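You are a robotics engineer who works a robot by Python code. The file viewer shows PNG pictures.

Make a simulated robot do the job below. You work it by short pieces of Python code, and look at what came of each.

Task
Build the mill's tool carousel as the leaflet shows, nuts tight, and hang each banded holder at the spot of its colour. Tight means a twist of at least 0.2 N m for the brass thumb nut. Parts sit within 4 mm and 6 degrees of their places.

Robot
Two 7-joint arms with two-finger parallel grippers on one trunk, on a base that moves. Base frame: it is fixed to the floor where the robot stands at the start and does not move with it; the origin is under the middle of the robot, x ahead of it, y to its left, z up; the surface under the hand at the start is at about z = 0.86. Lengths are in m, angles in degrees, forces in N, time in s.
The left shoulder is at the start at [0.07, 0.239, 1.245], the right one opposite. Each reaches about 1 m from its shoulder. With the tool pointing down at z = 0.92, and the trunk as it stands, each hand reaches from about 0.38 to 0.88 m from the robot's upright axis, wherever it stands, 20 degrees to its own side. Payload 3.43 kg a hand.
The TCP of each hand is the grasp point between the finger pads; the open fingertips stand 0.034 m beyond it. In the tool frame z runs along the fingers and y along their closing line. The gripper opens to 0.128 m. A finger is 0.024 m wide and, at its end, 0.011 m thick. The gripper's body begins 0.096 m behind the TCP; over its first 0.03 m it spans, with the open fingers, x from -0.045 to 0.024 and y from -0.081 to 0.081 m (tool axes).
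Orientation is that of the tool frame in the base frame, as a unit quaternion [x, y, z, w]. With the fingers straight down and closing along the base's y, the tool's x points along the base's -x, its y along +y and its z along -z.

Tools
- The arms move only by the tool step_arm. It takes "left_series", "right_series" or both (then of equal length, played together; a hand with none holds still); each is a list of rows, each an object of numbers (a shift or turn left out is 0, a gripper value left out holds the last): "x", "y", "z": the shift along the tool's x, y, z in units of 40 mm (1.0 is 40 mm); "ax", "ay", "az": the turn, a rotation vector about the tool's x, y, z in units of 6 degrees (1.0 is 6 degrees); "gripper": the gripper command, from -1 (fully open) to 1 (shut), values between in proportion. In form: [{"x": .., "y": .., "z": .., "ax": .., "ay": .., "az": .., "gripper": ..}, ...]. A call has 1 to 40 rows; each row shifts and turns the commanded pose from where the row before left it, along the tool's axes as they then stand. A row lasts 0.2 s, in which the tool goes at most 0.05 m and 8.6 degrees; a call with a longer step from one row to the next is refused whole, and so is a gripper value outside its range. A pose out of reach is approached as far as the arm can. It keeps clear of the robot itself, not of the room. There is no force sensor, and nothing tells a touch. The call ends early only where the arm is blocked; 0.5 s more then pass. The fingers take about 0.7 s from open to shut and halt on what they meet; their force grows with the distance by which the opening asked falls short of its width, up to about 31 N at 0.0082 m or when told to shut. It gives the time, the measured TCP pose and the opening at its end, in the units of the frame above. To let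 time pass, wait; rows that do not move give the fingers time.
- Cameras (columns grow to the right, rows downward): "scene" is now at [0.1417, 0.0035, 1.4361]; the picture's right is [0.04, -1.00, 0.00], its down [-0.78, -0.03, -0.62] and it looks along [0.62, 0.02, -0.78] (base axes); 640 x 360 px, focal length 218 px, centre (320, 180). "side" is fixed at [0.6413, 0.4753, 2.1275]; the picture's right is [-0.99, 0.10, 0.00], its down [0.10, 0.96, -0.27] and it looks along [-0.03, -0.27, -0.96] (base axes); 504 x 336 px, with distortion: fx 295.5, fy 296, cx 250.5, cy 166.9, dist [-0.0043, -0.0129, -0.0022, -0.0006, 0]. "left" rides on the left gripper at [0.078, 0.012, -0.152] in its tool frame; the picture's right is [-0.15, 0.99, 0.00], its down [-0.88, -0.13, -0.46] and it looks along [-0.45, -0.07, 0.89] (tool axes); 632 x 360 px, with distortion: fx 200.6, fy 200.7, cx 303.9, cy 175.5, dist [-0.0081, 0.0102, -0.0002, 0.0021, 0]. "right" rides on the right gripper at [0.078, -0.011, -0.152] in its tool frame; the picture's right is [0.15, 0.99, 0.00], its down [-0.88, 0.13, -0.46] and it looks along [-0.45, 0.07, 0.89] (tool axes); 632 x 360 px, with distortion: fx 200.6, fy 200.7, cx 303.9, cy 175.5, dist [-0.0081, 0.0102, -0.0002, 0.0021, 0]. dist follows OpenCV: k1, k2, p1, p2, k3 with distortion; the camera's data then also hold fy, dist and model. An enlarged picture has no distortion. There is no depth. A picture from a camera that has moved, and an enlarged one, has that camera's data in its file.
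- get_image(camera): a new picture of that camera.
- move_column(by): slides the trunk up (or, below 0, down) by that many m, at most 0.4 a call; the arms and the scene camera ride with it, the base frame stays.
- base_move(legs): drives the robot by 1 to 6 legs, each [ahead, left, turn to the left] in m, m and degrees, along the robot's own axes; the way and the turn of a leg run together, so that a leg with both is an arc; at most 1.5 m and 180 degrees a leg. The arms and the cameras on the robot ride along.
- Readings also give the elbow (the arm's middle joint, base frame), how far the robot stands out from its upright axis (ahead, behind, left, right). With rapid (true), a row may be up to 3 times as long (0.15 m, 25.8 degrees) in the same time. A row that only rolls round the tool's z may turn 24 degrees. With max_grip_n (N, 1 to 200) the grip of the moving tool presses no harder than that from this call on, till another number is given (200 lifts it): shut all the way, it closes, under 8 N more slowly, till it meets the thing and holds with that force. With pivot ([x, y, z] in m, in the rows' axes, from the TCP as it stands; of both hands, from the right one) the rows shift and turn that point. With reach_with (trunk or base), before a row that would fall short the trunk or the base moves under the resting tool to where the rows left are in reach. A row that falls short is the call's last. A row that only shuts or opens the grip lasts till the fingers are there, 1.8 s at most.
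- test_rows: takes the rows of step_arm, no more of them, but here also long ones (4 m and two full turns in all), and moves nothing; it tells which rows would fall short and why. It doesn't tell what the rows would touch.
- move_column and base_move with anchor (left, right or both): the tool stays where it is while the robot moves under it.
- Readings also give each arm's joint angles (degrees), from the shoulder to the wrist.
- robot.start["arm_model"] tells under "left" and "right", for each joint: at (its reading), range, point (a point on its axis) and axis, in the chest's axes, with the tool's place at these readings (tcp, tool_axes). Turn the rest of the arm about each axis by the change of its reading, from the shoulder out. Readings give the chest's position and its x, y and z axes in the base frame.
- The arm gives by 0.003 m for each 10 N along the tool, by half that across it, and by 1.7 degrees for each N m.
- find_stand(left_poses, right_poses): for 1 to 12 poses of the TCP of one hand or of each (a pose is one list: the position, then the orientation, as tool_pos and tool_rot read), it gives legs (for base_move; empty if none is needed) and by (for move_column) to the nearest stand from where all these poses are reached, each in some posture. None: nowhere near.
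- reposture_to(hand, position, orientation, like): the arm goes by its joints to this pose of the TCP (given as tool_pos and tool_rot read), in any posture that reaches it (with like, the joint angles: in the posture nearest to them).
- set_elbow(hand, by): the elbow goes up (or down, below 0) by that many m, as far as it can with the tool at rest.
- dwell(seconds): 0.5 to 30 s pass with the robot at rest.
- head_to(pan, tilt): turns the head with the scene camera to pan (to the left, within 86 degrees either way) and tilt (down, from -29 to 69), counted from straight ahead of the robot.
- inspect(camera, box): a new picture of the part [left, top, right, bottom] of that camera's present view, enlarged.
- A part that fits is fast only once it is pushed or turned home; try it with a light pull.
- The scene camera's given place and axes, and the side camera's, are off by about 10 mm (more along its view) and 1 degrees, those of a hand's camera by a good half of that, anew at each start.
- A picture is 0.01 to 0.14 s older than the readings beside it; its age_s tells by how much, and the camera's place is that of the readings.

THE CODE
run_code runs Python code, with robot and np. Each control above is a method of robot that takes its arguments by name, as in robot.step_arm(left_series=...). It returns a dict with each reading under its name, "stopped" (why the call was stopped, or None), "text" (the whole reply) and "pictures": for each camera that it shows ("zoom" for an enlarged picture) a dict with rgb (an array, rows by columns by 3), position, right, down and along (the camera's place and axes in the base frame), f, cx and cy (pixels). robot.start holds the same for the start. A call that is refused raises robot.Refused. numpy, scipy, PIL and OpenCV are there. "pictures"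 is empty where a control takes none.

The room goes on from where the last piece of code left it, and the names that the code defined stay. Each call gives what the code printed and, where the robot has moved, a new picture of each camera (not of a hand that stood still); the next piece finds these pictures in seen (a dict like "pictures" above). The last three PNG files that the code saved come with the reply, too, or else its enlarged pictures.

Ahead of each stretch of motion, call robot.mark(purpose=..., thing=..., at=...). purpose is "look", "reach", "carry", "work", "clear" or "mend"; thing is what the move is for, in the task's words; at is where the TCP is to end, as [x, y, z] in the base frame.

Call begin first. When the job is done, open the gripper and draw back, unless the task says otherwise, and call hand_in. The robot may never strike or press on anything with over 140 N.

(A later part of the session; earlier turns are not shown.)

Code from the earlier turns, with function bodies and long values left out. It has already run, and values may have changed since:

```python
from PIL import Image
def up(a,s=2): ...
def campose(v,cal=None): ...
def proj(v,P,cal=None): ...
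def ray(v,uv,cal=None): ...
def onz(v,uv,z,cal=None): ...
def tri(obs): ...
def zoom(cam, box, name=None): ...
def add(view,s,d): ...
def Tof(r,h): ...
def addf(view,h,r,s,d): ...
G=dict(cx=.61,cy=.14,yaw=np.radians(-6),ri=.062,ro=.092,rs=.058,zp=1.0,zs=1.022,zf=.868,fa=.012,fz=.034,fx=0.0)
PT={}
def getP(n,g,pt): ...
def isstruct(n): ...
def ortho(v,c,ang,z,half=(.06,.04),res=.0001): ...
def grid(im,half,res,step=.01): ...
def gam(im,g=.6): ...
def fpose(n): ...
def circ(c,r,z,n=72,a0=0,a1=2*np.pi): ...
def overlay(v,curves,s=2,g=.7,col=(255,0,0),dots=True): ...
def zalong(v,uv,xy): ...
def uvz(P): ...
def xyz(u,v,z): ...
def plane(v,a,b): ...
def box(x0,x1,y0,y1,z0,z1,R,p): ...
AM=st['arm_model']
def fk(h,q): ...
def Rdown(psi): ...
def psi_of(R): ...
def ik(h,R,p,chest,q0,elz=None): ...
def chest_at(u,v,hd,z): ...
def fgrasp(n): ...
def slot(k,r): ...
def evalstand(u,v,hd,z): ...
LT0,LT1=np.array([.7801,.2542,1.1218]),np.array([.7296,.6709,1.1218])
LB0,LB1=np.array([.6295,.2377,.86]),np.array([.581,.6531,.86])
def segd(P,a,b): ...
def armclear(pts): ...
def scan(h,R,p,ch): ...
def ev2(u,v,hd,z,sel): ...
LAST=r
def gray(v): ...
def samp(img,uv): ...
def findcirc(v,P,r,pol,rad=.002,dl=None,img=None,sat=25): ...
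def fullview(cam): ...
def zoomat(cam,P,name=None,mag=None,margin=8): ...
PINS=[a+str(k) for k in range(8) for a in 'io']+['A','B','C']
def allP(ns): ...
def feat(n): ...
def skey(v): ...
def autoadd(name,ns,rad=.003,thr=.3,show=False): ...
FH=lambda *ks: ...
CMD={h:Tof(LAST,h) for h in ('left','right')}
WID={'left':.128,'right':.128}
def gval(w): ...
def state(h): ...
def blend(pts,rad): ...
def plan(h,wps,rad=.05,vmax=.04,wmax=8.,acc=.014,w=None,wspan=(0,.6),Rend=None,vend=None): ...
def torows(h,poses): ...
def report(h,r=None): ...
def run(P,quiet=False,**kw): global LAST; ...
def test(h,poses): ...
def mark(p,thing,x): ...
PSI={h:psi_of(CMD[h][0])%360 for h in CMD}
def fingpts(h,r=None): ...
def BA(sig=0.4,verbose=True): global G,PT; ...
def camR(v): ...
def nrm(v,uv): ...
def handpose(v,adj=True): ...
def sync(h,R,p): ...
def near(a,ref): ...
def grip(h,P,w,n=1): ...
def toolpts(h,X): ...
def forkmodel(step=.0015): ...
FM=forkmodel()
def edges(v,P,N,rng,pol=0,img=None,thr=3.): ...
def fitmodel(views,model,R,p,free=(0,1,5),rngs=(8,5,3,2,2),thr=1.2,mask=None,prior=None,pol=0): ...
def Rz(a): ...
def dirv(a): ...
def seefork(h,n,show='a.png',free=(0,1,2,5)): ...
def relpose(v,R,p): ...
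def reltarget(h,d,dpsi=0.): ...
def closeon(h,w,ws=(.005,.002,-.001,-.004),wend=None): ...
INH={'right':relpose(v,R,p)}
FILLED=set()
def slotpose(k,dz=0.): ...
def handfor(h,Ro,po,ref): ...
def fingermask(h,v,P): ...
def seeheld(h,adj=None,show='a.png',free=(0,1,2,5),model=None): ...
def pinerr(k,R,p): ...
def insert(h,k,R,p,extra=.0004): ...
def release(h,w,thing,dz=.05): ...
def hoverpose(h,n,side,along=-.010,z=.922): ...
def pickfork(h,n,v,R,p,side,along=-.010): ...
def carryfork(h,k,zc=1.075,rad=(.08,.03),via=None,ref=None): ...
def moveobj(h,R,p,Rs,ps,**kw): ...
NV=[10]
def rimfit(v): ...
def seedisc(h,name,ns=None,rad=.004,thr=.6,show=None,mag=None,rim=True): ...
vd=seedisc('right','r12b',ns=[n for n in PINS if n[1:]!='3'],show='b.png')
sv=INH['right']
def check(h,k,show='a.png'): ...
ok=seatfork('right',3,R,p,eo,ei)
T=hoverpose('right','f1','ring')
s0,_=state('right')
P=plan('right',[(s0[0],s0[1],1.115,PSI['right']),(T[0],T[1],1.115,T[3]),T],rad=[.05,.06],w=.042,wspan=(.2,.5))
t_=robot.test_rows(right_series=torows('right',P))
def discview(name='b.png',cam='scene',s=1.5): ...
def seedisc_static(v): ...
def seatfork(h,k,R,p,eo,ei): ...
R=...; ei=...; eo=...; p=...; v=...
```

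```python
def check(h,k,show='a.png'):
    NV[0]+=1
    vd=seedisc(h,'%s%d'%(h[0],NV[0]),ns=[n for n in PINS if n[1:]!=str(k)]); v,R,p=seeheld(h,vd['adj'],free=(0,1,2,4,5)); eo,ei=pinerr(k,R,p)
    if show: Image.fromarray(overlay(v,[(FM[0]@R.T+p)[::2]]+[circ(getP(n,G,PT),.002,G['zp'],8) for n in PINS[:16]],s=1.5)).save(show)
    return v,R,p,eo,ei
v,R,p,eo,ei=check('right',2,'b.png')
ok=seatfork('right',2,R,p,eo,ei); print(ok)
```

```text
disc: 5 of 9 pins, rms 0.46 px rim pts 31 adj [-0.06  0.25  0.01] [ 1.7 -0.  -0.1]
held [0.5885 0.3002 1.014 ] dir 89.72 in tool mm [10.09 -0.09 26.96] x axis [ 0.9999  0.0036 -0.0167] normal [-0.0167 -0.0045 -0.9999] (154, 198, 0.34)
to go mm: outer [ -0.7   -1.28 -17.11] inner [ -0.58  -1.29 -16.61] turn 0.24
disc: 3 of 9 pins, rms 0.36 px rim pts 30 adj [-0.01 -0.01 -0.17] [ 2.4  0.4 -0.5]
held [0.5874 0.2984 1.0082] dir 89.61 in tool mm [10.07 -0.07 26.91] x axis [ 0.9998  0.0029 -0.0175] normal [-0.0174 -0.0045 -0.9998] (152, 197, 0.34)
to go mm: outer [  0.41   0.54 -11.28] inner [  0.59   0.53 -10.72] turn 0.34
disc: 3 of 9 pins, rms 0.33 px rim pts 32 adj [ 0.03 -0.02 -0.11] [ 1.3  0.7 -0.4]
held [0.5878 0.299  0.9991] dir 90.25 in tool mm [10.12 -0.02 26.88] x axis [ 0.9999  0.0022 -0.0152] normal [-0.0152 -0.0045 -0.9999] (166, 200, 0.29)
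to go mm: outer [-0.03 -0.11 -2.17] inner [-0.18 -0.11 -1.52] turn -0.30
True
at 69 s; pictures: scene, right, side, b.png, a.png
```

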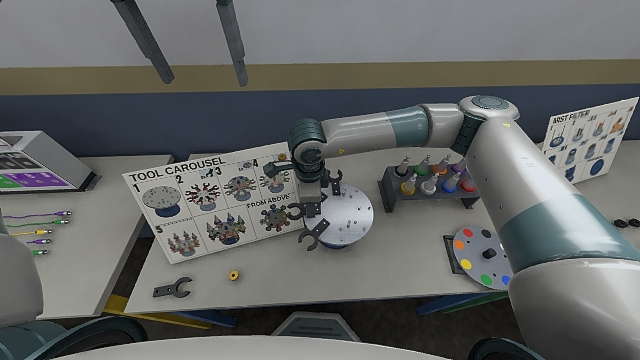

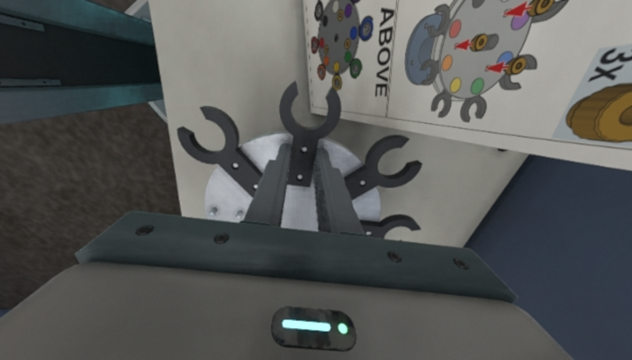

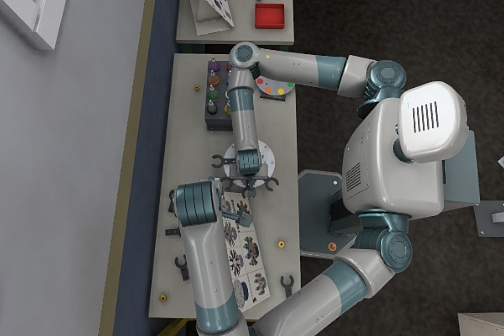

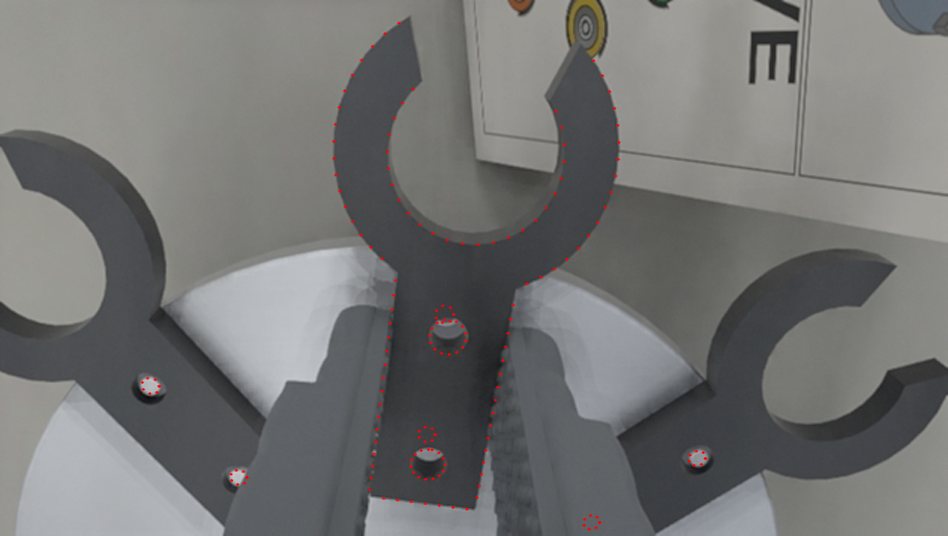

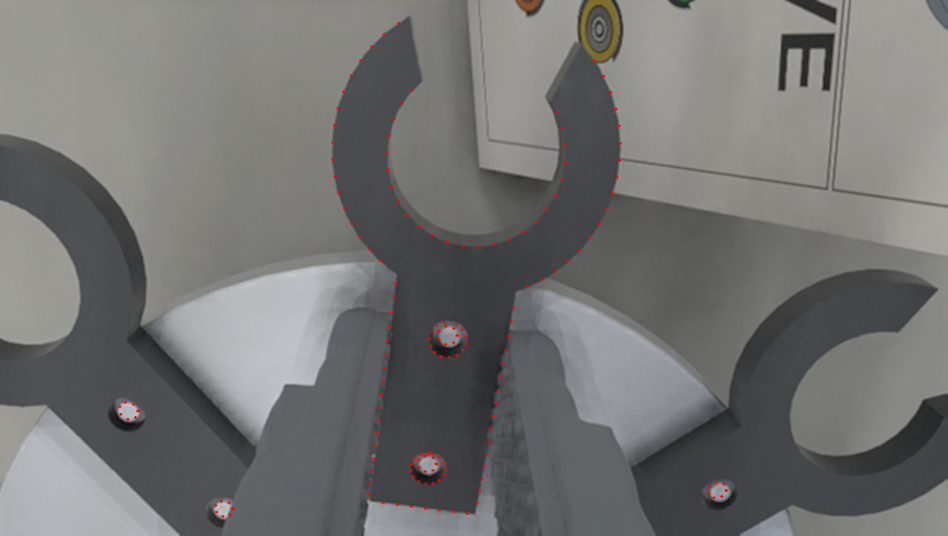

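```python
release('right',.036,'fork'); FILLED.add(2)
H=np.array([uvz(PT[n]) for n in ['hGB','hPW','hRO']])
A_=np.c_[2*H[:,:2],np.ones(3)]; sol=np.linalg.solve(A_,(H[:,:2]**2).sum(1)); CC=sol[:2]
angs=np.degrees(np.arctan2(H[:,1]-CC[1],H[:,0]-CC[0])); print(CC,np.linalg.norm(H[:,:2]-CC,axis=1),angs,uvz(PT['knob']))
CYAW=np.mean([near(a-b,196) for a,b in zip(angs,[-22.5,67.5,202.5])]); print(CYAW)
s0,_=state('right'); T=np.r_[CC,.965,near(CYAW+202.5,PSI['right'])]; print(T)
mark('clear','fork',T)
P=plan('right',[(s0[0],s0[1],1.10,PSI['right']),(T[0],T[1],1.10,T[3]),T],rad=[.04,.13],w=.05,wspan=(.2,.5))
t_=robot.test_rows(right_series=torows('right',P)); print(t_['text'])
if 'every row' in t_['text']: r=run({'right':P})
sync('left',*handpose(fullview('left')))
T=hoverpose('left','f7','tail'); print(T,state('left'))
PL=plan('left',[(T[0],T[1],1.12,T[3]),T],rad=[.12],w=.042)
t_=robot.test_rows(left_series=torows('left',PL)); print(t_['text'])
if 'every row' in t_['text']:
    mark('reach','fork',np.r_[T[:2],.894]); r=run({'left':PL})
    v,R,p=seefork('left','f7'); discview()
```

```text
[ 0.4675 -0.2527] [0.058 0.058 0.058] [174.0899 -95.7115  39.2435] [ 0.4672 -0.2528  0.9058]
196.70731405561332
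[ 0.4675 -0.2527  0.965  39.2073]
every row is in reach
right t=75.5 uvz [ 0.4657 -0.2531  0.965 ] psi 39.24 meas-cmd mm [-1.9 -0.4  0. ] deg [ 0.26 -0.02  0.03] w 0.0501 elb [ 0.17  -0.37   1.331] q [68.5, 89.8, -93.4, 120.4, -103.2, 68.4, -12.0] chest z 1.3451 
[ 0.4229  0.7086  0.922  97.5205] (array([0.6705, 0.4668, 1.3774]), np.float64(174.2091788299372))
left hand would fall short: row 9, 10, 11, 12, 13, 14, 15, 16, 17 (row 9: joint 4 at its end (1 is at the shoulder); short by 0.034 m and 6.0 degrees; another posture of the arm reaches the last pose; with reach_with the robot looks for a place from which the rows are in reach)
at 75 s; pictures: scene, right, side
```

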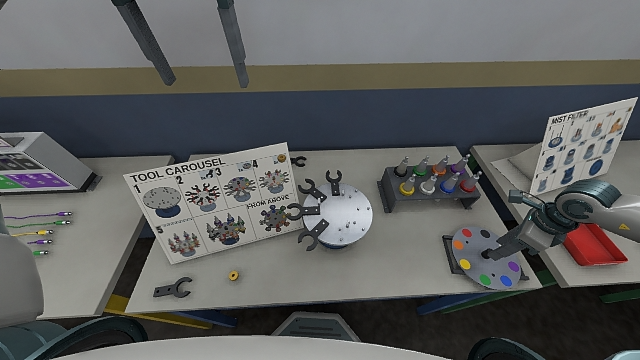

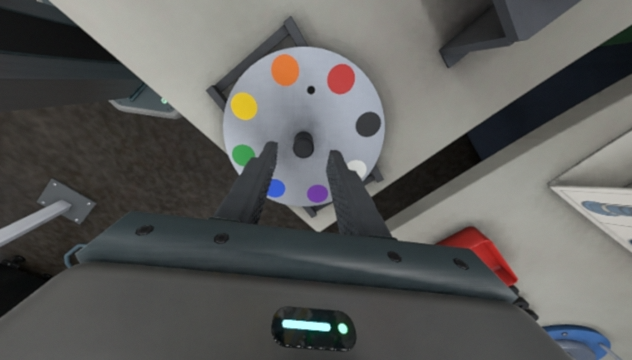

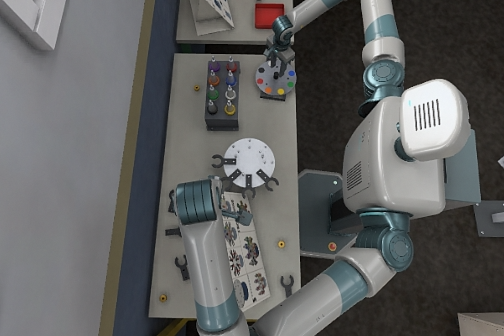

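```python
t=np.linspace(0,1,85)[:,None]
LEAF=np.vstack([(LT0*(1-t)+LT1*t)*s+(LB0*(1-t)+LB1*t)*(1-s) for s in np.linspace(0,1,60)])
BK0,BK1=np.array([.8212,.2582,.86]),np.array([.7697,.6758,.86])
for f in (.2,.5,.8):
    s=np.linspace(0,1,50)[:,None]; LEAF=np.vstack([LEAF,(LT0*(1-f)+LT1*f)*s+(BK0*(1-f)+BK1*f)*(1-s)])
def holdercloud(c,ztop):
    out=[]
    for z,r_ in [(0,.005),(-.008,.005),(-.02,.0085),(-.032,.0103),(-.044,.012),(-.056,.014),(-.069,.016),(-.07,.022),(-.076,.022),(-.084,.023)]: out.append(circ(c,r_,ztop+z,16))
    return np.vstack(out)
HPOS={n:PT['t'+n].copy() for n in 'YWBRKGOP'}
def obstacles(skip=()):
    O={'leaf':LEAF}
    for n,c in HPOS.items():
        if n not in skip: O['h'+n]=holdercloud(c,c[2])
    O['studs']=np.vstack([getP(n,G,PT)-[0,0,z] for n in 'ABC' for z in (0,.008,.016)])
    O['disc']=np.vstack([circ((G['cx'],G['cy']),r_,G['zp'],60) for r_ in (.103,.08,.05,.02)]+[FM[0][::3]@slotpose(k)[0].T+slotpose(k)[1] for k in FILLED])
    return {k:v for k,v in O.items() if k not in skip}
def sdbox(L,lo,hi):
    d=np.maximum(np.array(lo)-L,L-np.array(hi)); return np.linalg.norm(np.maximum(d,0),axis=1)+np.minimum(d.max(1),0)
def handdist(h,R,p,w,P,held=None):
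    L=(P-p)@R; A=L.copy(); A[:,1]=np.abs(A[:,1]); s=1 if h=='left' else -1
    d=[sdbox(A,(-.012,w/2,0),(.012,w/2+.011,.034)),sdbox(A,(-.013,w/2,-.096),(.013,w/2+.017,0)),sdbox(A,(-.024,0,-.148),(.024,max(.066,w/2+.017),-.096)),sdbox(A,(-.046,0,-.155),(0,.028,-.105)),
       np.linalg.norm(L-[.088,s*.013,-.168],axis=1)-.027,np.linalg.norm(L-[0,0,-.236],axis=1)-.06,np.linalg.norm(L-[0,0,-.17],axis=1)-.045]
    if held is not None: d+= [sdbox(L,*b) for b in held]
    return np.min(d,0).min()
def clearance(h,poses,held=None,skip=(),last=0):
    O=obstacles(skip); w=WID[h]; best={}; R0,p0=CMD[h]
    for i,(R,p,ww,_) in enumerate(poses[:len(poses)-last]):
        w=w if ww is None else ww; wall=np.array([xyz(.982,uvz(p)[1]+a,p[2]+b) for a in np.arange(-.12,.121,.01) for b in np.arange(-.04,.3,.01)])
        for k,P in list(O.items())+[('wall',wall)]:
            d=min(handdist(h,R,p,max(w,.0),P,held),handdist(h,R,(p+p0)/2,w,P,held))
            if d<best.get(k,(9,))[0]: best[k]=(d,i)
        p0=p
    print('clearance',{k:(round(float(d),3),i) for k,(d,i) in best.items() if d<.045},'of',len(poses))
    return min(d for d,i in best.values())
def okrows(h,P):
    t_=robot.test_rows(**{h+'_series':torows(h,P)[:40]})
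    if 'every row' not in t_['text']: print(t_['text'])
    return 'every row' in t_['text']
PL=plan('left',[(.50,.70,1.08,110),(T[0],T[1],.945,T[3]),T],rad=[.12,.02],w=.042)
if okrows('left',PL) and clearance('left',PL)>.02:
    mark('reach','fork',np.r_[T[:2],.894]); r=run({'left':PL})
    v,R,p=seefork('left','f7'); discview()
```

```text
left hand would fall short: row 12, 13, 14, 15, 16 (row 12: joint 4 at its end (1 is at the shoulder); short by 0.02 m and 3.0 degrees; another posture of the arm reaches the last pose; with reach_with the robot looks for a place from which the rows are in reach)
at 75 s; pictures: scene, side
```

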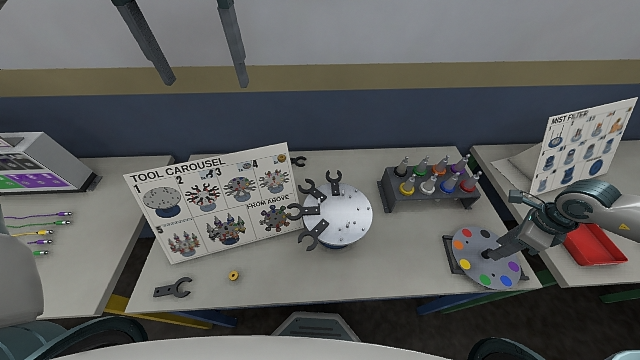

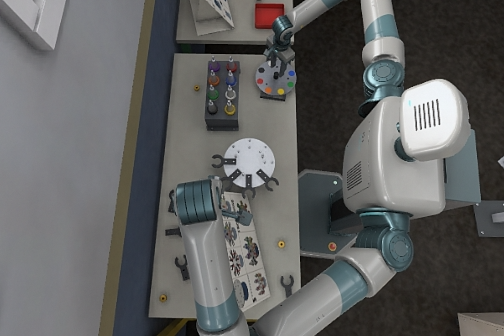

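```python
def shoulder(h):
    Rc=np.array(LAST['chest axes']).T; return np.array(LAST['chest position'])+Rc@np.array(AM[h]['point'][1])
def ext(h,P): return np.array([np.linalg.norm(p-R[:,2]*.236-shoulder(h)) for R,p,_,_ in P])
print(ext('left',PL).round(3))
for zz in (.915,.91):
    T=hoverpose('left','f7','tail',z=zz)
    PL=plan('left',[(.53,.72,1.10,110),(.455,.715,.935,T[3]),T],rad=[.10,.03],w=.042)
    print(ext('left',PL).round(3)); print(okrows('left',PL),clearance('left',PL))
```

```text
[0.513 0.496 0.471 0.443 0.417 0.393 0.371 0.353 0.337 0.325 0.316 0.309 0.304 0.301 0.301 0.305 0.314 0.319]
[0.513 0.497 0.472 0.446 0.423 0.402 0.384 0.369 0.359 0.351 0.343 0.338 0.333 0.33  0.331 0.33  0.325 0.323]
clearance {'leaf': (0.031, 14)} of 18
True 0.03120659357839771
[0.513 0.496 0.472 0.446 0.422 0.401 0.383 0.369 0.358 0.35  0.343 0.337 0.332 0.33  0.331 0.331 0.328 0.326]
clearance {'leaf': (0.031, 14)} of 18
True 0.03103874874488143
at 75 s; pictures: scene, side
```

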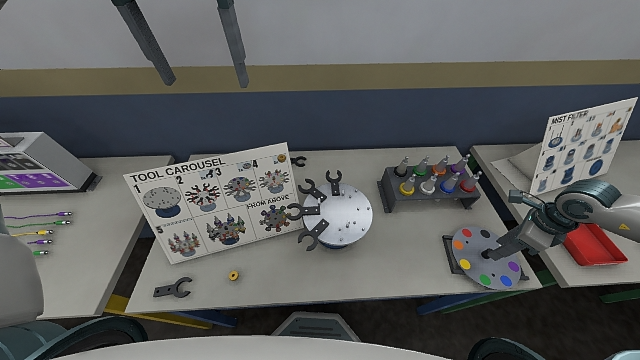

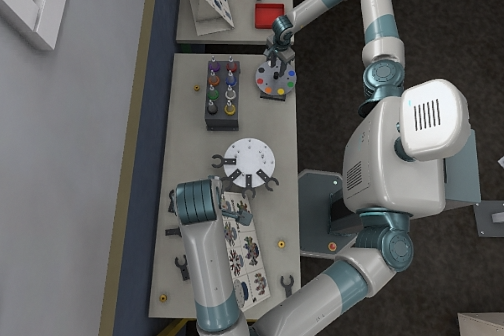

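```python
T=hoverpose('left','f7','tail',z=.915)
PL=plan('left',[(.53,.72,1.10,110),(.455,.715,.935,T[3]),T],rad=[.10,.03],w=.042,vmax=.035,vend=.008)
mark('reach','fork',np.r_[T[:2],.894]); r=run({'left':PL})
v,R,p=seefork('left','f7'); discview()
```

```text
left t=80.7 uvz [0.4205 0.71   0.9144] psi 97.41 meas-cmd mm [-2.4  1.3 -0.6] deg [ 0.11 -0.23 -0.11] w 0.0422 elb [0.283 0.964 1.328] q [62.3, 92.4, -110.4, 142.8, 48.8, -62.2, -15.8] chest z 1.344 
fork [0.4223 0.6977 0.8696] dir -82.56 in tool mm [-11.72   0.17  46.02] x axis [-1.      0.0007 -0.0017] normal [ 0.0017  0.0016 -1.    ] (177, 246, 0.33)
slot 0 off mm [ 0.3 -0.6] turn -0.2 (193, 249, 0.3)
slot 1 off mm [-0.1 -0.1] turn -0.0 (207, 248, 0.29)
slot 2 off mm [-0.3  0.2] turn 0.4 (231, 253, 0.18)
slot 3 off mm [-0.1  0.4] turn 0.4 (224, 252, 0.18)
at 81 s; pictures: scene, left, side, a.png, b.png
```

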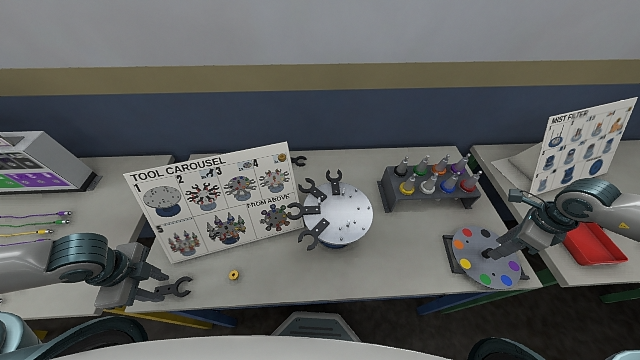

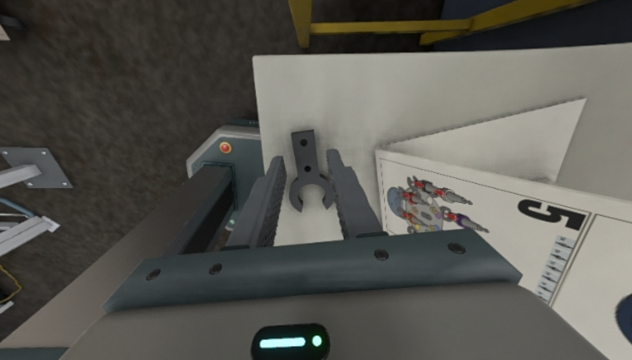

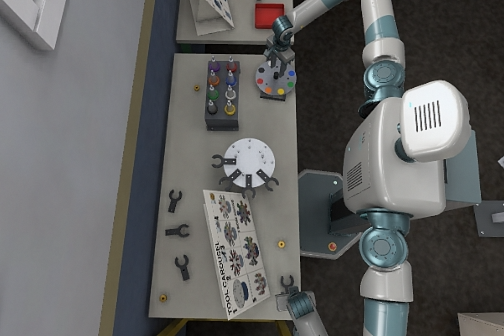

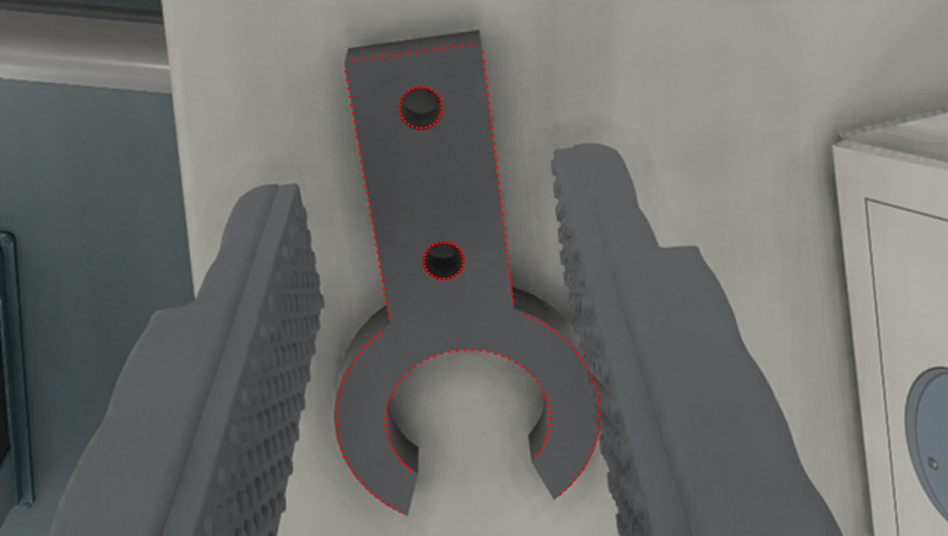

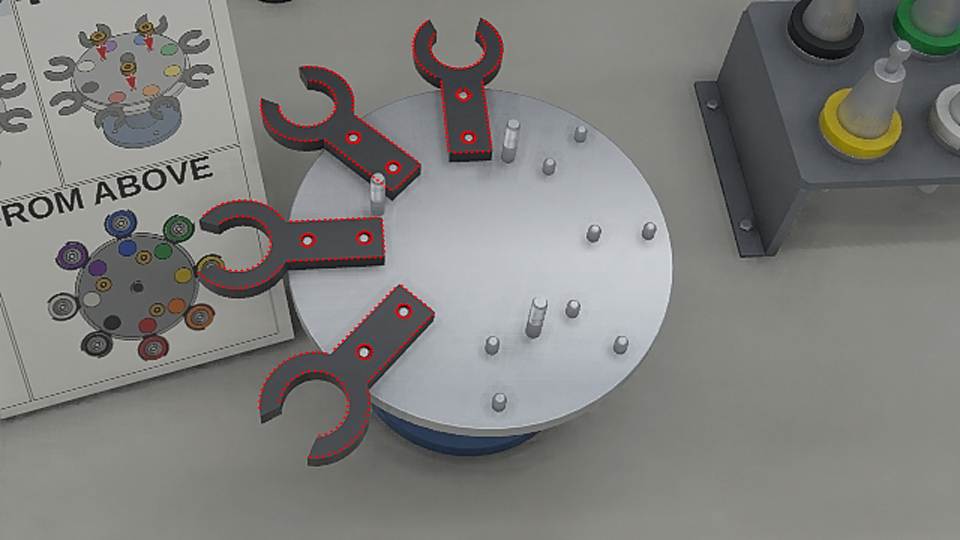

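```python
def heldbox(h,model=None):
    Rl,pl=INH[h]; Q=FM[0]@Rl.T+pl; return [(Q.min(0),Q.max(0)+[0,0,.009])]
if pickfork('left','f7',v,R,p,'tail'):
    T=handfor('left',*slotpose(6,.015),PSI['left']); s0,_=state('left'); a=PSI['left']
    P=plan('left',[(s0[0]+.003,s0[1],.915,a),(.47,.71,.955,a),(.535,.69,1.07,a),(.575,.54,1.09,a-2),(T[0],T[1],1.075,T[3]),T],rad=[.015,.04,.06,.08,.03],vmax=.035,vend=.008)
    print(ext('left',P).round(3))
    if okrows('left',P) and clearance('left',P,held=heldbox('left'),last=4)>.012:
        mark('carry','fork',T-[0,0,.015,0]); r=run({'left':P}); v,R,p,eo,ei=check('left',6)
```

```text
left t=82.0 uvz [0.4202 0.7092 0.895 ] psi 97.41 meas-cmd mm [-0.8  1.6 -0.8] deg [ 0.11 -0.23 -0.03] w 0.0422 elb [0.295 0.965 1.319] q [60.2, 90.1, -111.8, 140.8, 45.5, -60.3, -13.6] chest z 1.344 
fork [0.4225 0.6986 0.8696] dir -82.55 in tool mm [-10.49   0.62  26.39] x axis [-1.     -0.0015 -0.0003] normal [ 0.0003  0.0018 -1.    ] (165, 243, 0.35)
width 0.0227
held [0.4225 0.6984 0.8694] dir -82.43 in tool mm [-10.05  -0.05  26.96] x axis [-1.      0.0008 -0.0003] normal [ 0.0003  0.0018 -1.    ] (111, 129, 0.44)
[0.328 0.324 0.329 0.331 0.331 0.334 0.337 0.337 0.336 0.337 0.341 0.346 0.353 0.361 0.373 0.387 0.404 0.423 0.443 0.466 0.49  0.515 0.537 0.548 0.551 0.552]
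clearance {'leaf': (0.031, 3), 'studs': (0.023, 19), 'disc': (0.045, 21)} of 26
left t=89.9 uvz [0.5895 0.1277 1.0393] psi 90.27 meas-cmd mm [1.7 2.4 0.5] deg [-0.33  0.14  0.36] w 0.0227 elb [0.651 0.461 1.282] q [82.1, 0.0, -91.5, 100.7, 81.7, -89.6, 16.9] chest z 1.3418 
disc: 11 of 12 pins, rms 0.56 px rim pts 59 adj [-0.04  0.07 -0.02] [ 0.4 -0.1 -0.6]
held [0.5899 0.1166 1.0111] dir -89.69 in tool mm [-10.17  -0.07  27.24] x axis [-1.     -0.0003 -0.001 ] normal [ 0.001   0.0018 -1.    ] (74, 131, 0.38)
to go mm: outer [ -2.19  -1.38 -14.22] inner [ -2.    -1.38 -14.03] turn -0.36
at 90 s; pictures: scene, left, side, a.png
```

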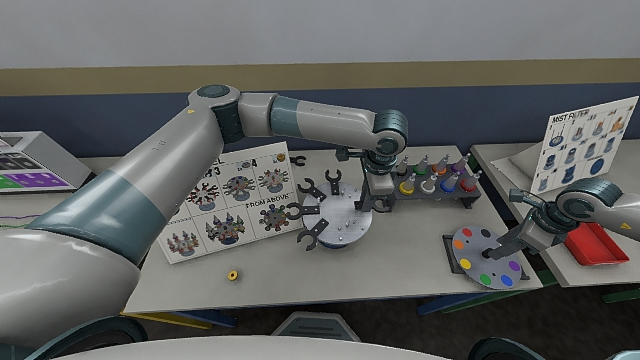

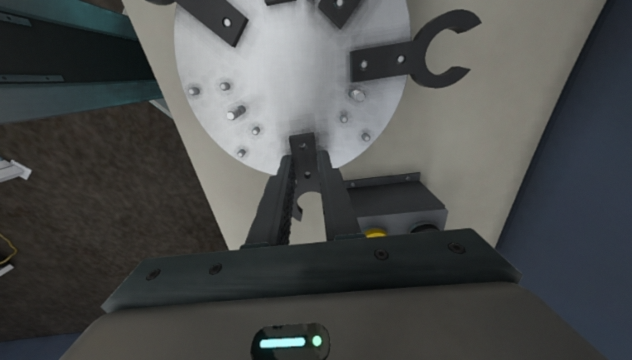

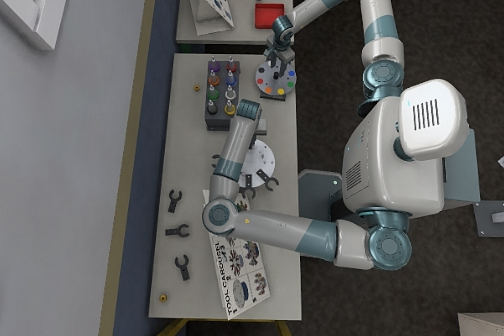

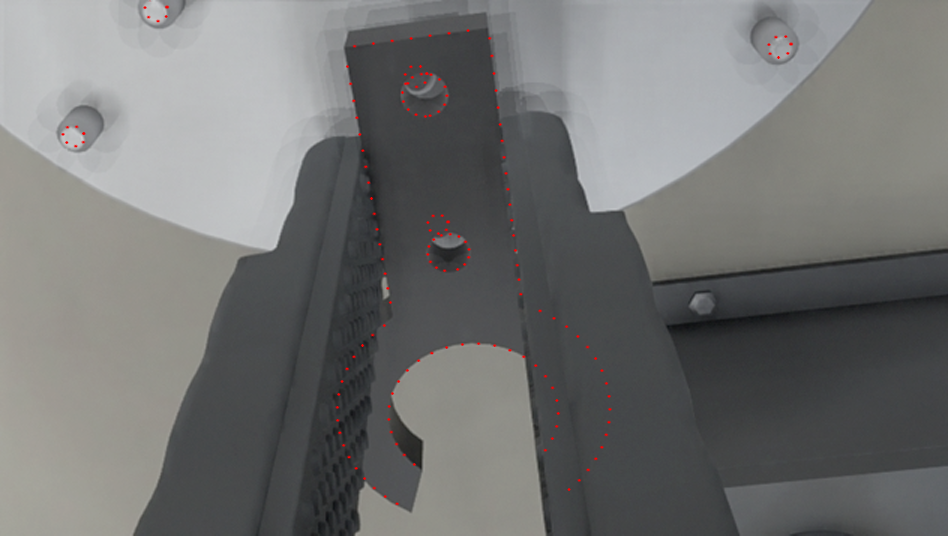

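```python
ok=seatfork('left',6,R,p,eo,ei); print(ok); report('left')
T=hoverpose('left','f6','tail'); s0,_=state('left'); print(T)
P=plan('left',[(s0[0],s0[1],1.10,PSI['left']),(.68,.33,1.215,PSI['left']+8),(T[0],T[1]-.06,1.215,T[3]),(T[0],T[1],1.12,T[3]),T],rad=[.04,.1,.06,.06],w=.042,wspan=(.1,.3))
print(ext('left',P).round(3)); print(okrows('left',P),clearance('left',P,skip=('disc','studs')))
```

```text
disc: 11 of 11 pins, rms 0.62 px rim pts 53 adj [-0.01  0.01 -0.  ] [ 1.3  1.8 -0.5]
held [0.5869 0.1157 1.0086] dir -90.25 in tool mm [-10.13  -0.06  27.14] x axis [-1.     -0.001   0.0003] normal [-0.0003  0.0018 -1.    ] (86, 126, 0.23)
to go mm: outer [  0.81  -0.48 -11.7 ] inner [  0.7   -0.47 -11.56] turn 0.20
disc: 11 of 11 pins, rms 0.67 px rim pts 52 adj [0.01 0.   0.05] [ 0.8  1.5 -0. ]
held [0.5878 0.1154 1.0074] dir -90.28 in tool mm [-10.17  -0.06  27.27] x axis [-1.    -0.001 -0.002] normal [ 0.002   0.0018 -1.    ] (88, 130, 0.29)
to go mm: outer [ -0.09  -0.2  -10.56] inner [ -0.21  -0.2  -10.35] turn 0.23
disc: 11 of 11 pins, rms 0.78 px rim pts 52 adj [-0.01  0.05 -0.06] [ 0.9  0.9 -0.1]
held [0.5879 0.1154 0.9981] dir -90.28 in tool mm [-10.    -0.04  26.83] x axis [-1.     -0.0014  0.0048] normal [-0.0048  0.0017 -1.    ] (91, 122, 0.34)
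to go mm: outer [-0.22 -0.13 -1.26] inner [-0.35 -0.13 -1.31] turn 0.24
True
left t=92.7 uvz [0.5868 0.1252 1.0251] psi 89.95 meas-cmd mm [0.6 2.  1.7] deg [-0.26  0.23 -0.04] w 0.0227 elb [0.649 0.461 1.27 ] q [81.0, -0.3, -92.5, 100.1, 80.6, -89.0, 16.3] chest z 1.3418 
[  0.8413   0.6367   0.922  109.7424]
[0.548 0.546 0.541 0.53  0.519 0.511 0.505 0.503 0.504 0.508 0.516 0.528 0.541 0.558 0.576 0.596 0.611 0.617 0.617 0.617 0.619 0.623 0.629 0.637 0.643 0.645]
clearance {} of 26
True 0.054142389976804386
at 93 s; pictures: scene, left, side, a.png
```

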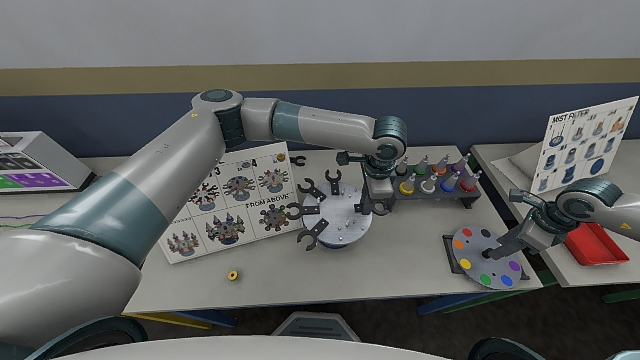

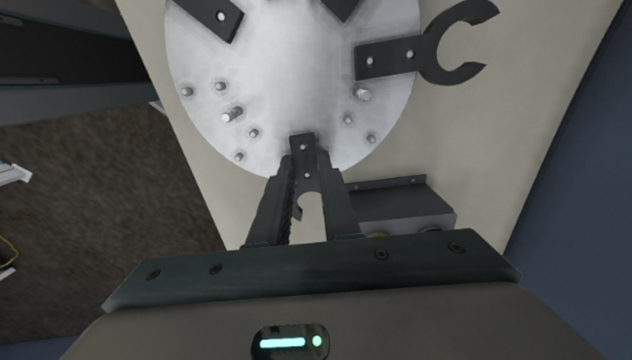

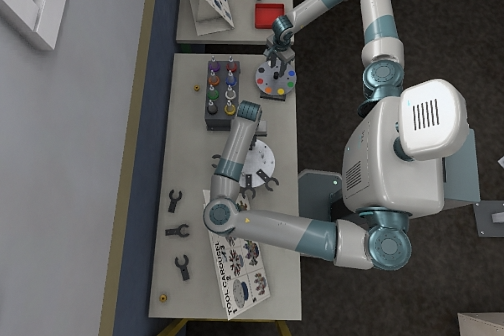

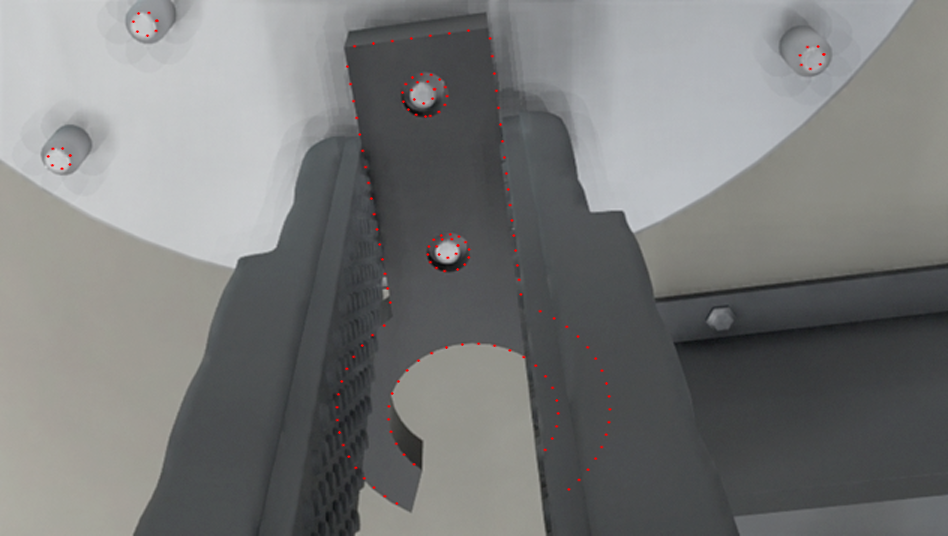

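```python
def armpts(h,r=None):
    r=r or LAST; Rc=np.array(r['chest axes']).T; return fk(h,r[h+'_joint angles'])[2]@Rc.T+np.array(r['chest position'])
def predclr(h,T,drop):
    Rc=np.array(LAST['chest axes']).T; pts=armpts(h)
    q,e,pts=ik(h,Rdown(T[3]),xyz(*T[:3]),(Rc,np.array(LAST['chest position'])),LAST[h+'_joint angles'],elz=pts[3][2]-drop)
    return round(armclear(pts),3),uvz(pts[3]).round(3),q.round(0),round(e,4)
release('left',.036,'fork'); FILLED.add(6)
T=hoverpose('left','f6','tail'); s0,_=state('left')
P=plan('left',[(s0[0],s0[1],1.10,PSI['left']),(.68,.33,1.215,PSI['left']+8),(T[0],T[1]-.06,1.215,T[3]),(T[0],T[1],1.12,T[3]),(T[0],T[1],1.0,T[3])],rad=[.04,.1,.06,.06],w=.042,wspan=(.1,.3))
mark('reach','fork',np.r_[T[:2],.894]); r=run({'left':P})
print(armclear(armpts('left')),predclr('left',np.r_[T[:2],.894,T[3]],.06))
```

```text
left t=98.6 uvz [0.8411 0.6403 0.9981] psi 110.00 meas-cmd mm [-0.2  3.6 -1.9] deg [-0.41 -0.02  0.25] w 0.0421 elb [0.55  0.819 1.274] q [75.6, 50.5, -83.5, 81.8, 81.8, -83.7, -33.0] chest z 1.3461 
0.08381400345734934 (np.float64(0.006), array([0.553, 0.791, 1.216]), array([ 65.,  46., -81.,  73.,  76., -77., -37.]), np.float64(0.0))
at 99 s; pictures: scene, left, side
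```

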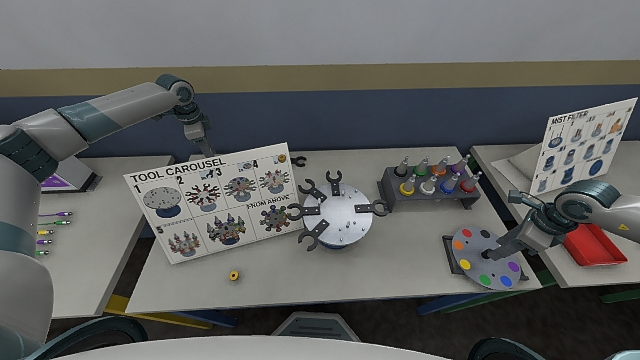

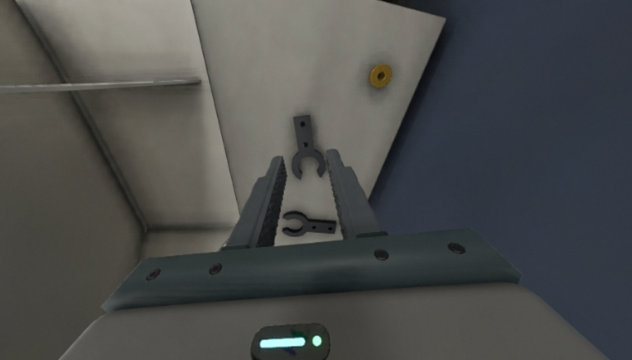

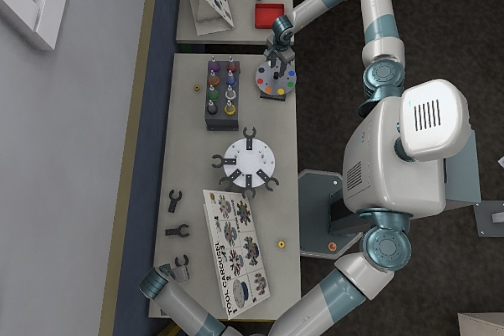

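```python
r=robot.set_elbow(hand='left',by=.07); LAST=r; report('left')
print(predclr('left',np.r_[T[:2],.894,T[3]],.07))
v,R,p=seefork('left','f6')
zoomat('left',allP(['n2']),'l_n2'); autoadd('l_n2',['n2'],rad=.004)
```

```text
left t=100.1 uvz [0.8414 0.6405 0.9983] psi 109.83 meas-cmd mm [ 0.2  3.9 -1.7] deg [-0.26  0.02  0.09] w 0.0421 elb [0.567 0.807 1.343] q [91.9, 49.0, -111.0, 81.7, 94.3, -70.5, -32.6] chest z 1.3463 
(np.float64(0.048), array([0.575, 0.786, 1.275]), array([  79.,   45., -106.,   73.,   89.,  -65.,  -35.]), np.float64(0.0))
fork [0.8439 0.6272 0.8689] dir -70.28 in tool mm [-11.43  -2.83 128.36] x axis [-1.     -0.0035  0.0018] normal [-0.0018 -0.0014 -1.    ] (161, 225, 0.4)
l_n2 n2(-0.4,0.1|0.61)
at 100 s; pictures: scene, side, a.png
```

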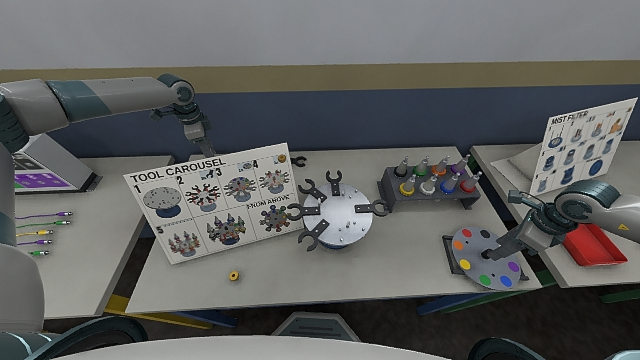

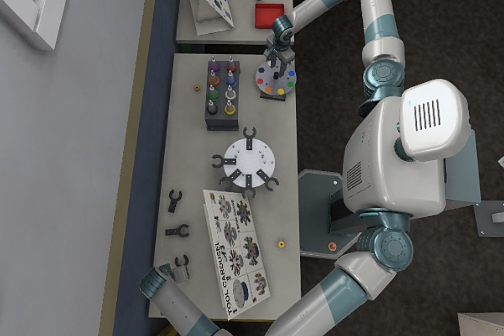

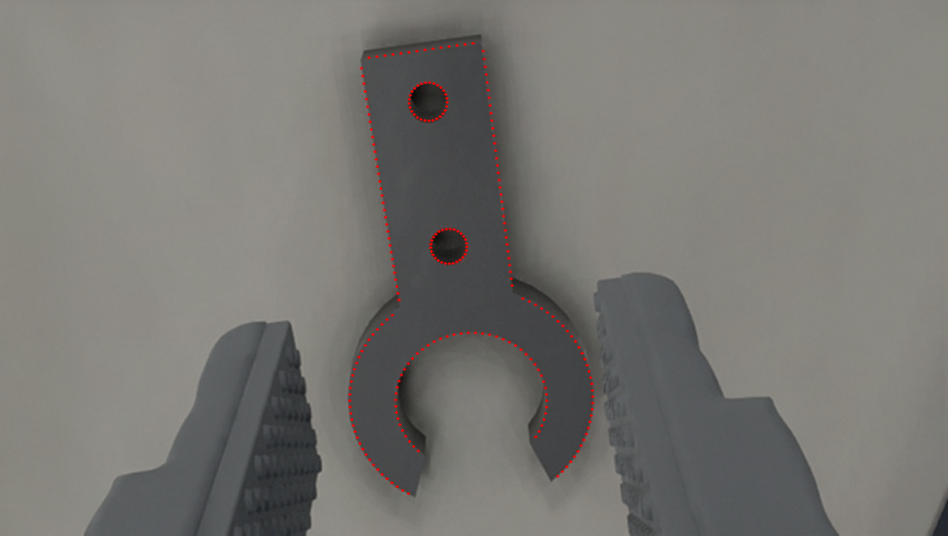

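```python
def pickfork(h,n,v,R,p,side,along=-.010,vmax=.015):
    sync(h,*handpose(v)); a=psi_of(R); o=uvz(p); c=o[:2]+along*dirv(a)
    T=np.r_[c,o[2]+.0262,near(a+(180 if side=='tail' else 0),PSI[h])]; s0,_=state(h)
    wps=[T] if s0[2]-T[2]<.04 else [T+[0,0,.03,0],T]
    run({h:plan(h,wps,rad=.02,vmax=vmax,acc=.008,vend=.006)})
    v,R,p=seefork(h,n,show=None); Rl,pl=relpose(v,R,p)
    if not(abs(pl[1])<.0035 and .0245<pl[2]<.0283): print('NOT CLOSED'); return False
    r=run({h:closeon(h,.024,ws=(.012,.006,.002,-.002))},quiet=True); print('width',r[h+'_gripper_width'])
    pl[1]=0; INH[h]=(Rl,pl); v,R,p=seeheld(h)
    return .021<r[h+'_gripper_width']<.0245
if pickfork('left','f6',v,R,p,'tail',vmax=.03):
    print('arm clearance',armclear(armpts('left')))
    T=handfor('left',*slotpose(7,.015),PSI['left']); s0,_=state('left'); a=PSI['left']
    P=plan('left',[(s0[0],s0[1],1.08,a),(.84,.28,1.08,a+12),(T[0],T[1],1.075,T[3]),T],rad=[.12,.08,.03],vmax=.035,vend=.008)
    if okrows('left',P) and clearance('left',P,held=heldbox('left'),last=4)>.015:
        mark('carry','fork',T-[0,0,.015,0]); r=run({'left':P}); v,R,p,eo,ei=check('left',7)
```

```text
left t=102.1 uvz [0.8388 0.6355 0.8962] psi 109.83 meas-cmd mm [-1.7 -1.1  1.1] deg [-0.26  0.02  0.11] w 0.0421 elb [0.582 0.79  1.291] q [82.7, 45.5, -112.6, 75.6, 92.0, -61.5, -33.6] chest z 1.3464 
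fork [0.8431 0.6263 0.8679] dir -70.34 in tool mm [-10.12   0.87  28.02] x axis [-1.     -0.0043  0.0033] normal [-0.0033 -0.0021 -1.    ] (153, 228, 0.44)
width 0.0232
held [0.8418 0.6268 0.8687] dir -70.17 in tool mm [-10.52   0.    28.28] x axis [-1.      0.0072  0.0032] normal [-0.0033 -0.0021 -1.    ] (104, 133, 0.37)
arm clearance 0.05892837826963995
clearance {'studs': (0.019, 20), 'disc': (0.042, 20)} of 25
left t=109.1 uvz [0.6435 0.1497 1.0416] psi 134.36 meas-cmd mm [-1.8  0.1  1.4] deg [ 0.11 -0.04 -0.18] w 0.0232 elb [0.655 0.472 1.39 ] q [97.8, 1.1, -109.0, 96.1, 95.8, -70.4, 53.1] chest z 1.3417 
disc: 11 of 13 pins, rms 0.49 px rim pts 53 adj [-0.17  0.08 -0.02] [1.4 0.7 0.2]
held [0.6519 0.1419 1.013 ] dir -45.19 in tool mm [-10.77  -0.1   28.86] x axis [-1.      0.004  -0.0028] normal [ 0.0028 -0.0021 -1.    ] (79, 133, 0.37)
to go mm: outer [  0.72   0.14 -16.08] inner [  0.67   0.08 -15.93] turn 0.14
at 109 s; pictures: scene, left, side, a.png
```

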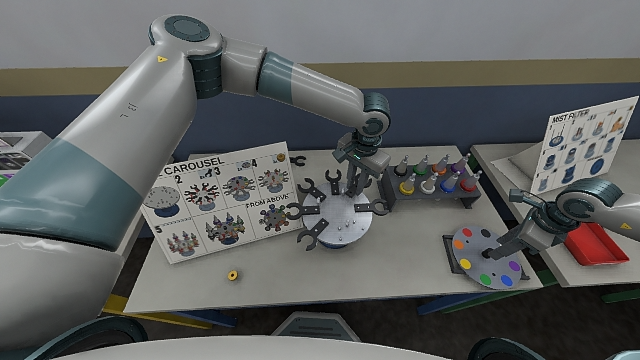

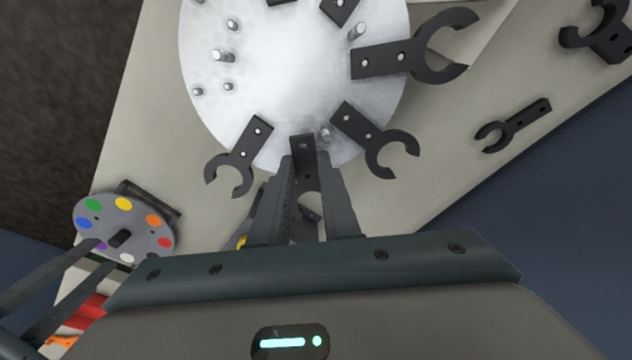

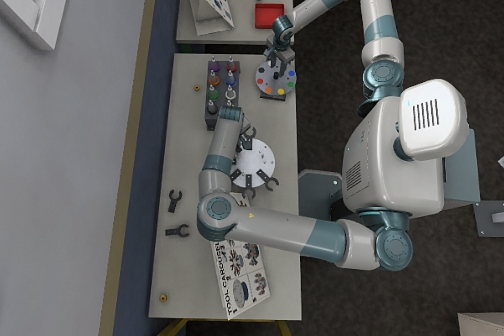

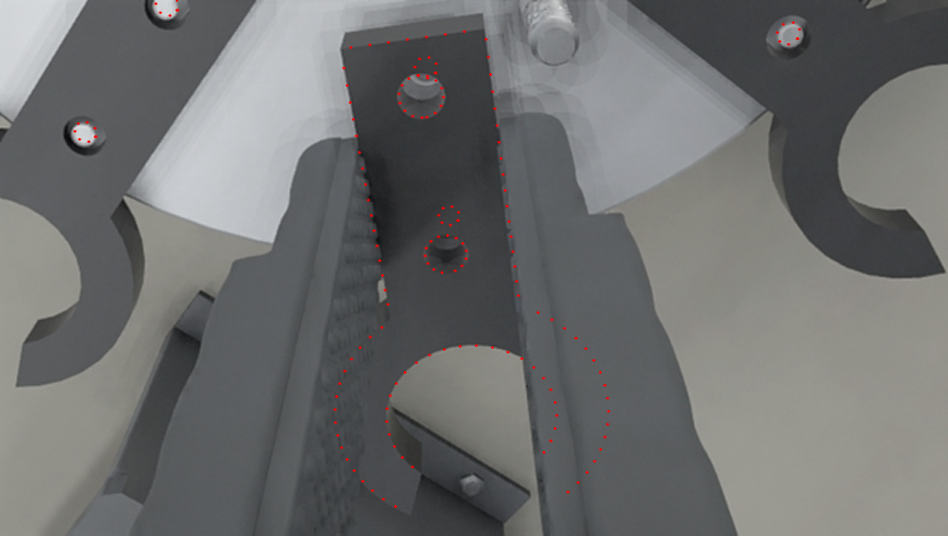

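```python
ok=seatfork('left',7,R,p,eo,ei); print(ok)
if ok:
    import shutil; shutil.copy('a.png','b.png')
    release('left',.036,'fork'); FILLED.add(7)
    T=hoverpose('left','f5','ring'); s0,_=state('left'); a=PSI['left']; print(T)
    P=plan('left',[(s0[0],s0[1],1.10,a),(.87,.27,1.10,a+30),(T[0],T[1],1.08,T[3]),T],rad=[.04,.1,.08],w=.042,wspan=(.1,.3))
    print(predclr('left',np.r_[T[:2],.894,T[3]],.09))
    if okrows('left',P) and clearance('left',P,skip=('disc','studs'))>.012:
        mark('reach','fork',np.r_[T[:2],.894]); r=run({'left':P}); print(armclear(armpts('left')),predclr('left',np.r_[T[:2],.894,T[3]],.015))
        v,R,p=seefork('left','f5')
```

```text
disc: 11 of 12 pins, rms 0.65 px rim pts 45 adj [-0.16  0.09  0.09] [ 0.5  0.2 -0.5]
held [0.6526 0.1422 0.9972] dir -45.21 in tool mm [-10.74  -0.09  28.74] x axis [-1.      0.0038 -0.0011] normal [ 0.0011 -0.0021 -1.    ] (103, 131, 0.27)
to go mm: outer [ 0.03 -0.15 -0.34] inner [-0.03 -0.21 -0.24] turn 0.16
True
[  0.9025   0.4776   0.922  186.845 ]
(np.float64(0.075), array([0.646, 0.631, 1.288]), array([  85.,   22., -120.,   56.,  105.,  -61.,   44.]), np.float64(0.0))
clearance {'wall': (0.02, 18)} of 19
left t=115.5 uvz [0.9006 0.4788 0.9237] psi -173.15 meas-cmd mm [-1.8  1.2  1.7] deg [-0.14  0.21  0.01] w 0.0411 elb [0.642 0.654 1.3  ] q [85.7, 25.7, -114.2, 61.7, 99.5, -65.1, 47.4] chest z 1.3417 
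0.08981107939688716 (np.float64(0.072), array([0.645, 0.634, 1.283]), array([  84.,   23., -118.,   56.,  103.,  -62.,   44.]), np.float64(0.0))
fork [0.8906 0.4759 0.8695] dir -173.18 in tool mm [ 9.98  0.49 54.33] x axis [ 1.     -0.0006  0.0014] normal [ 0.0014 -0.0038 -1.    ] (169, 237, 0.35)
at 116 s; pictures: scene, left, side, b.png, a.png
```

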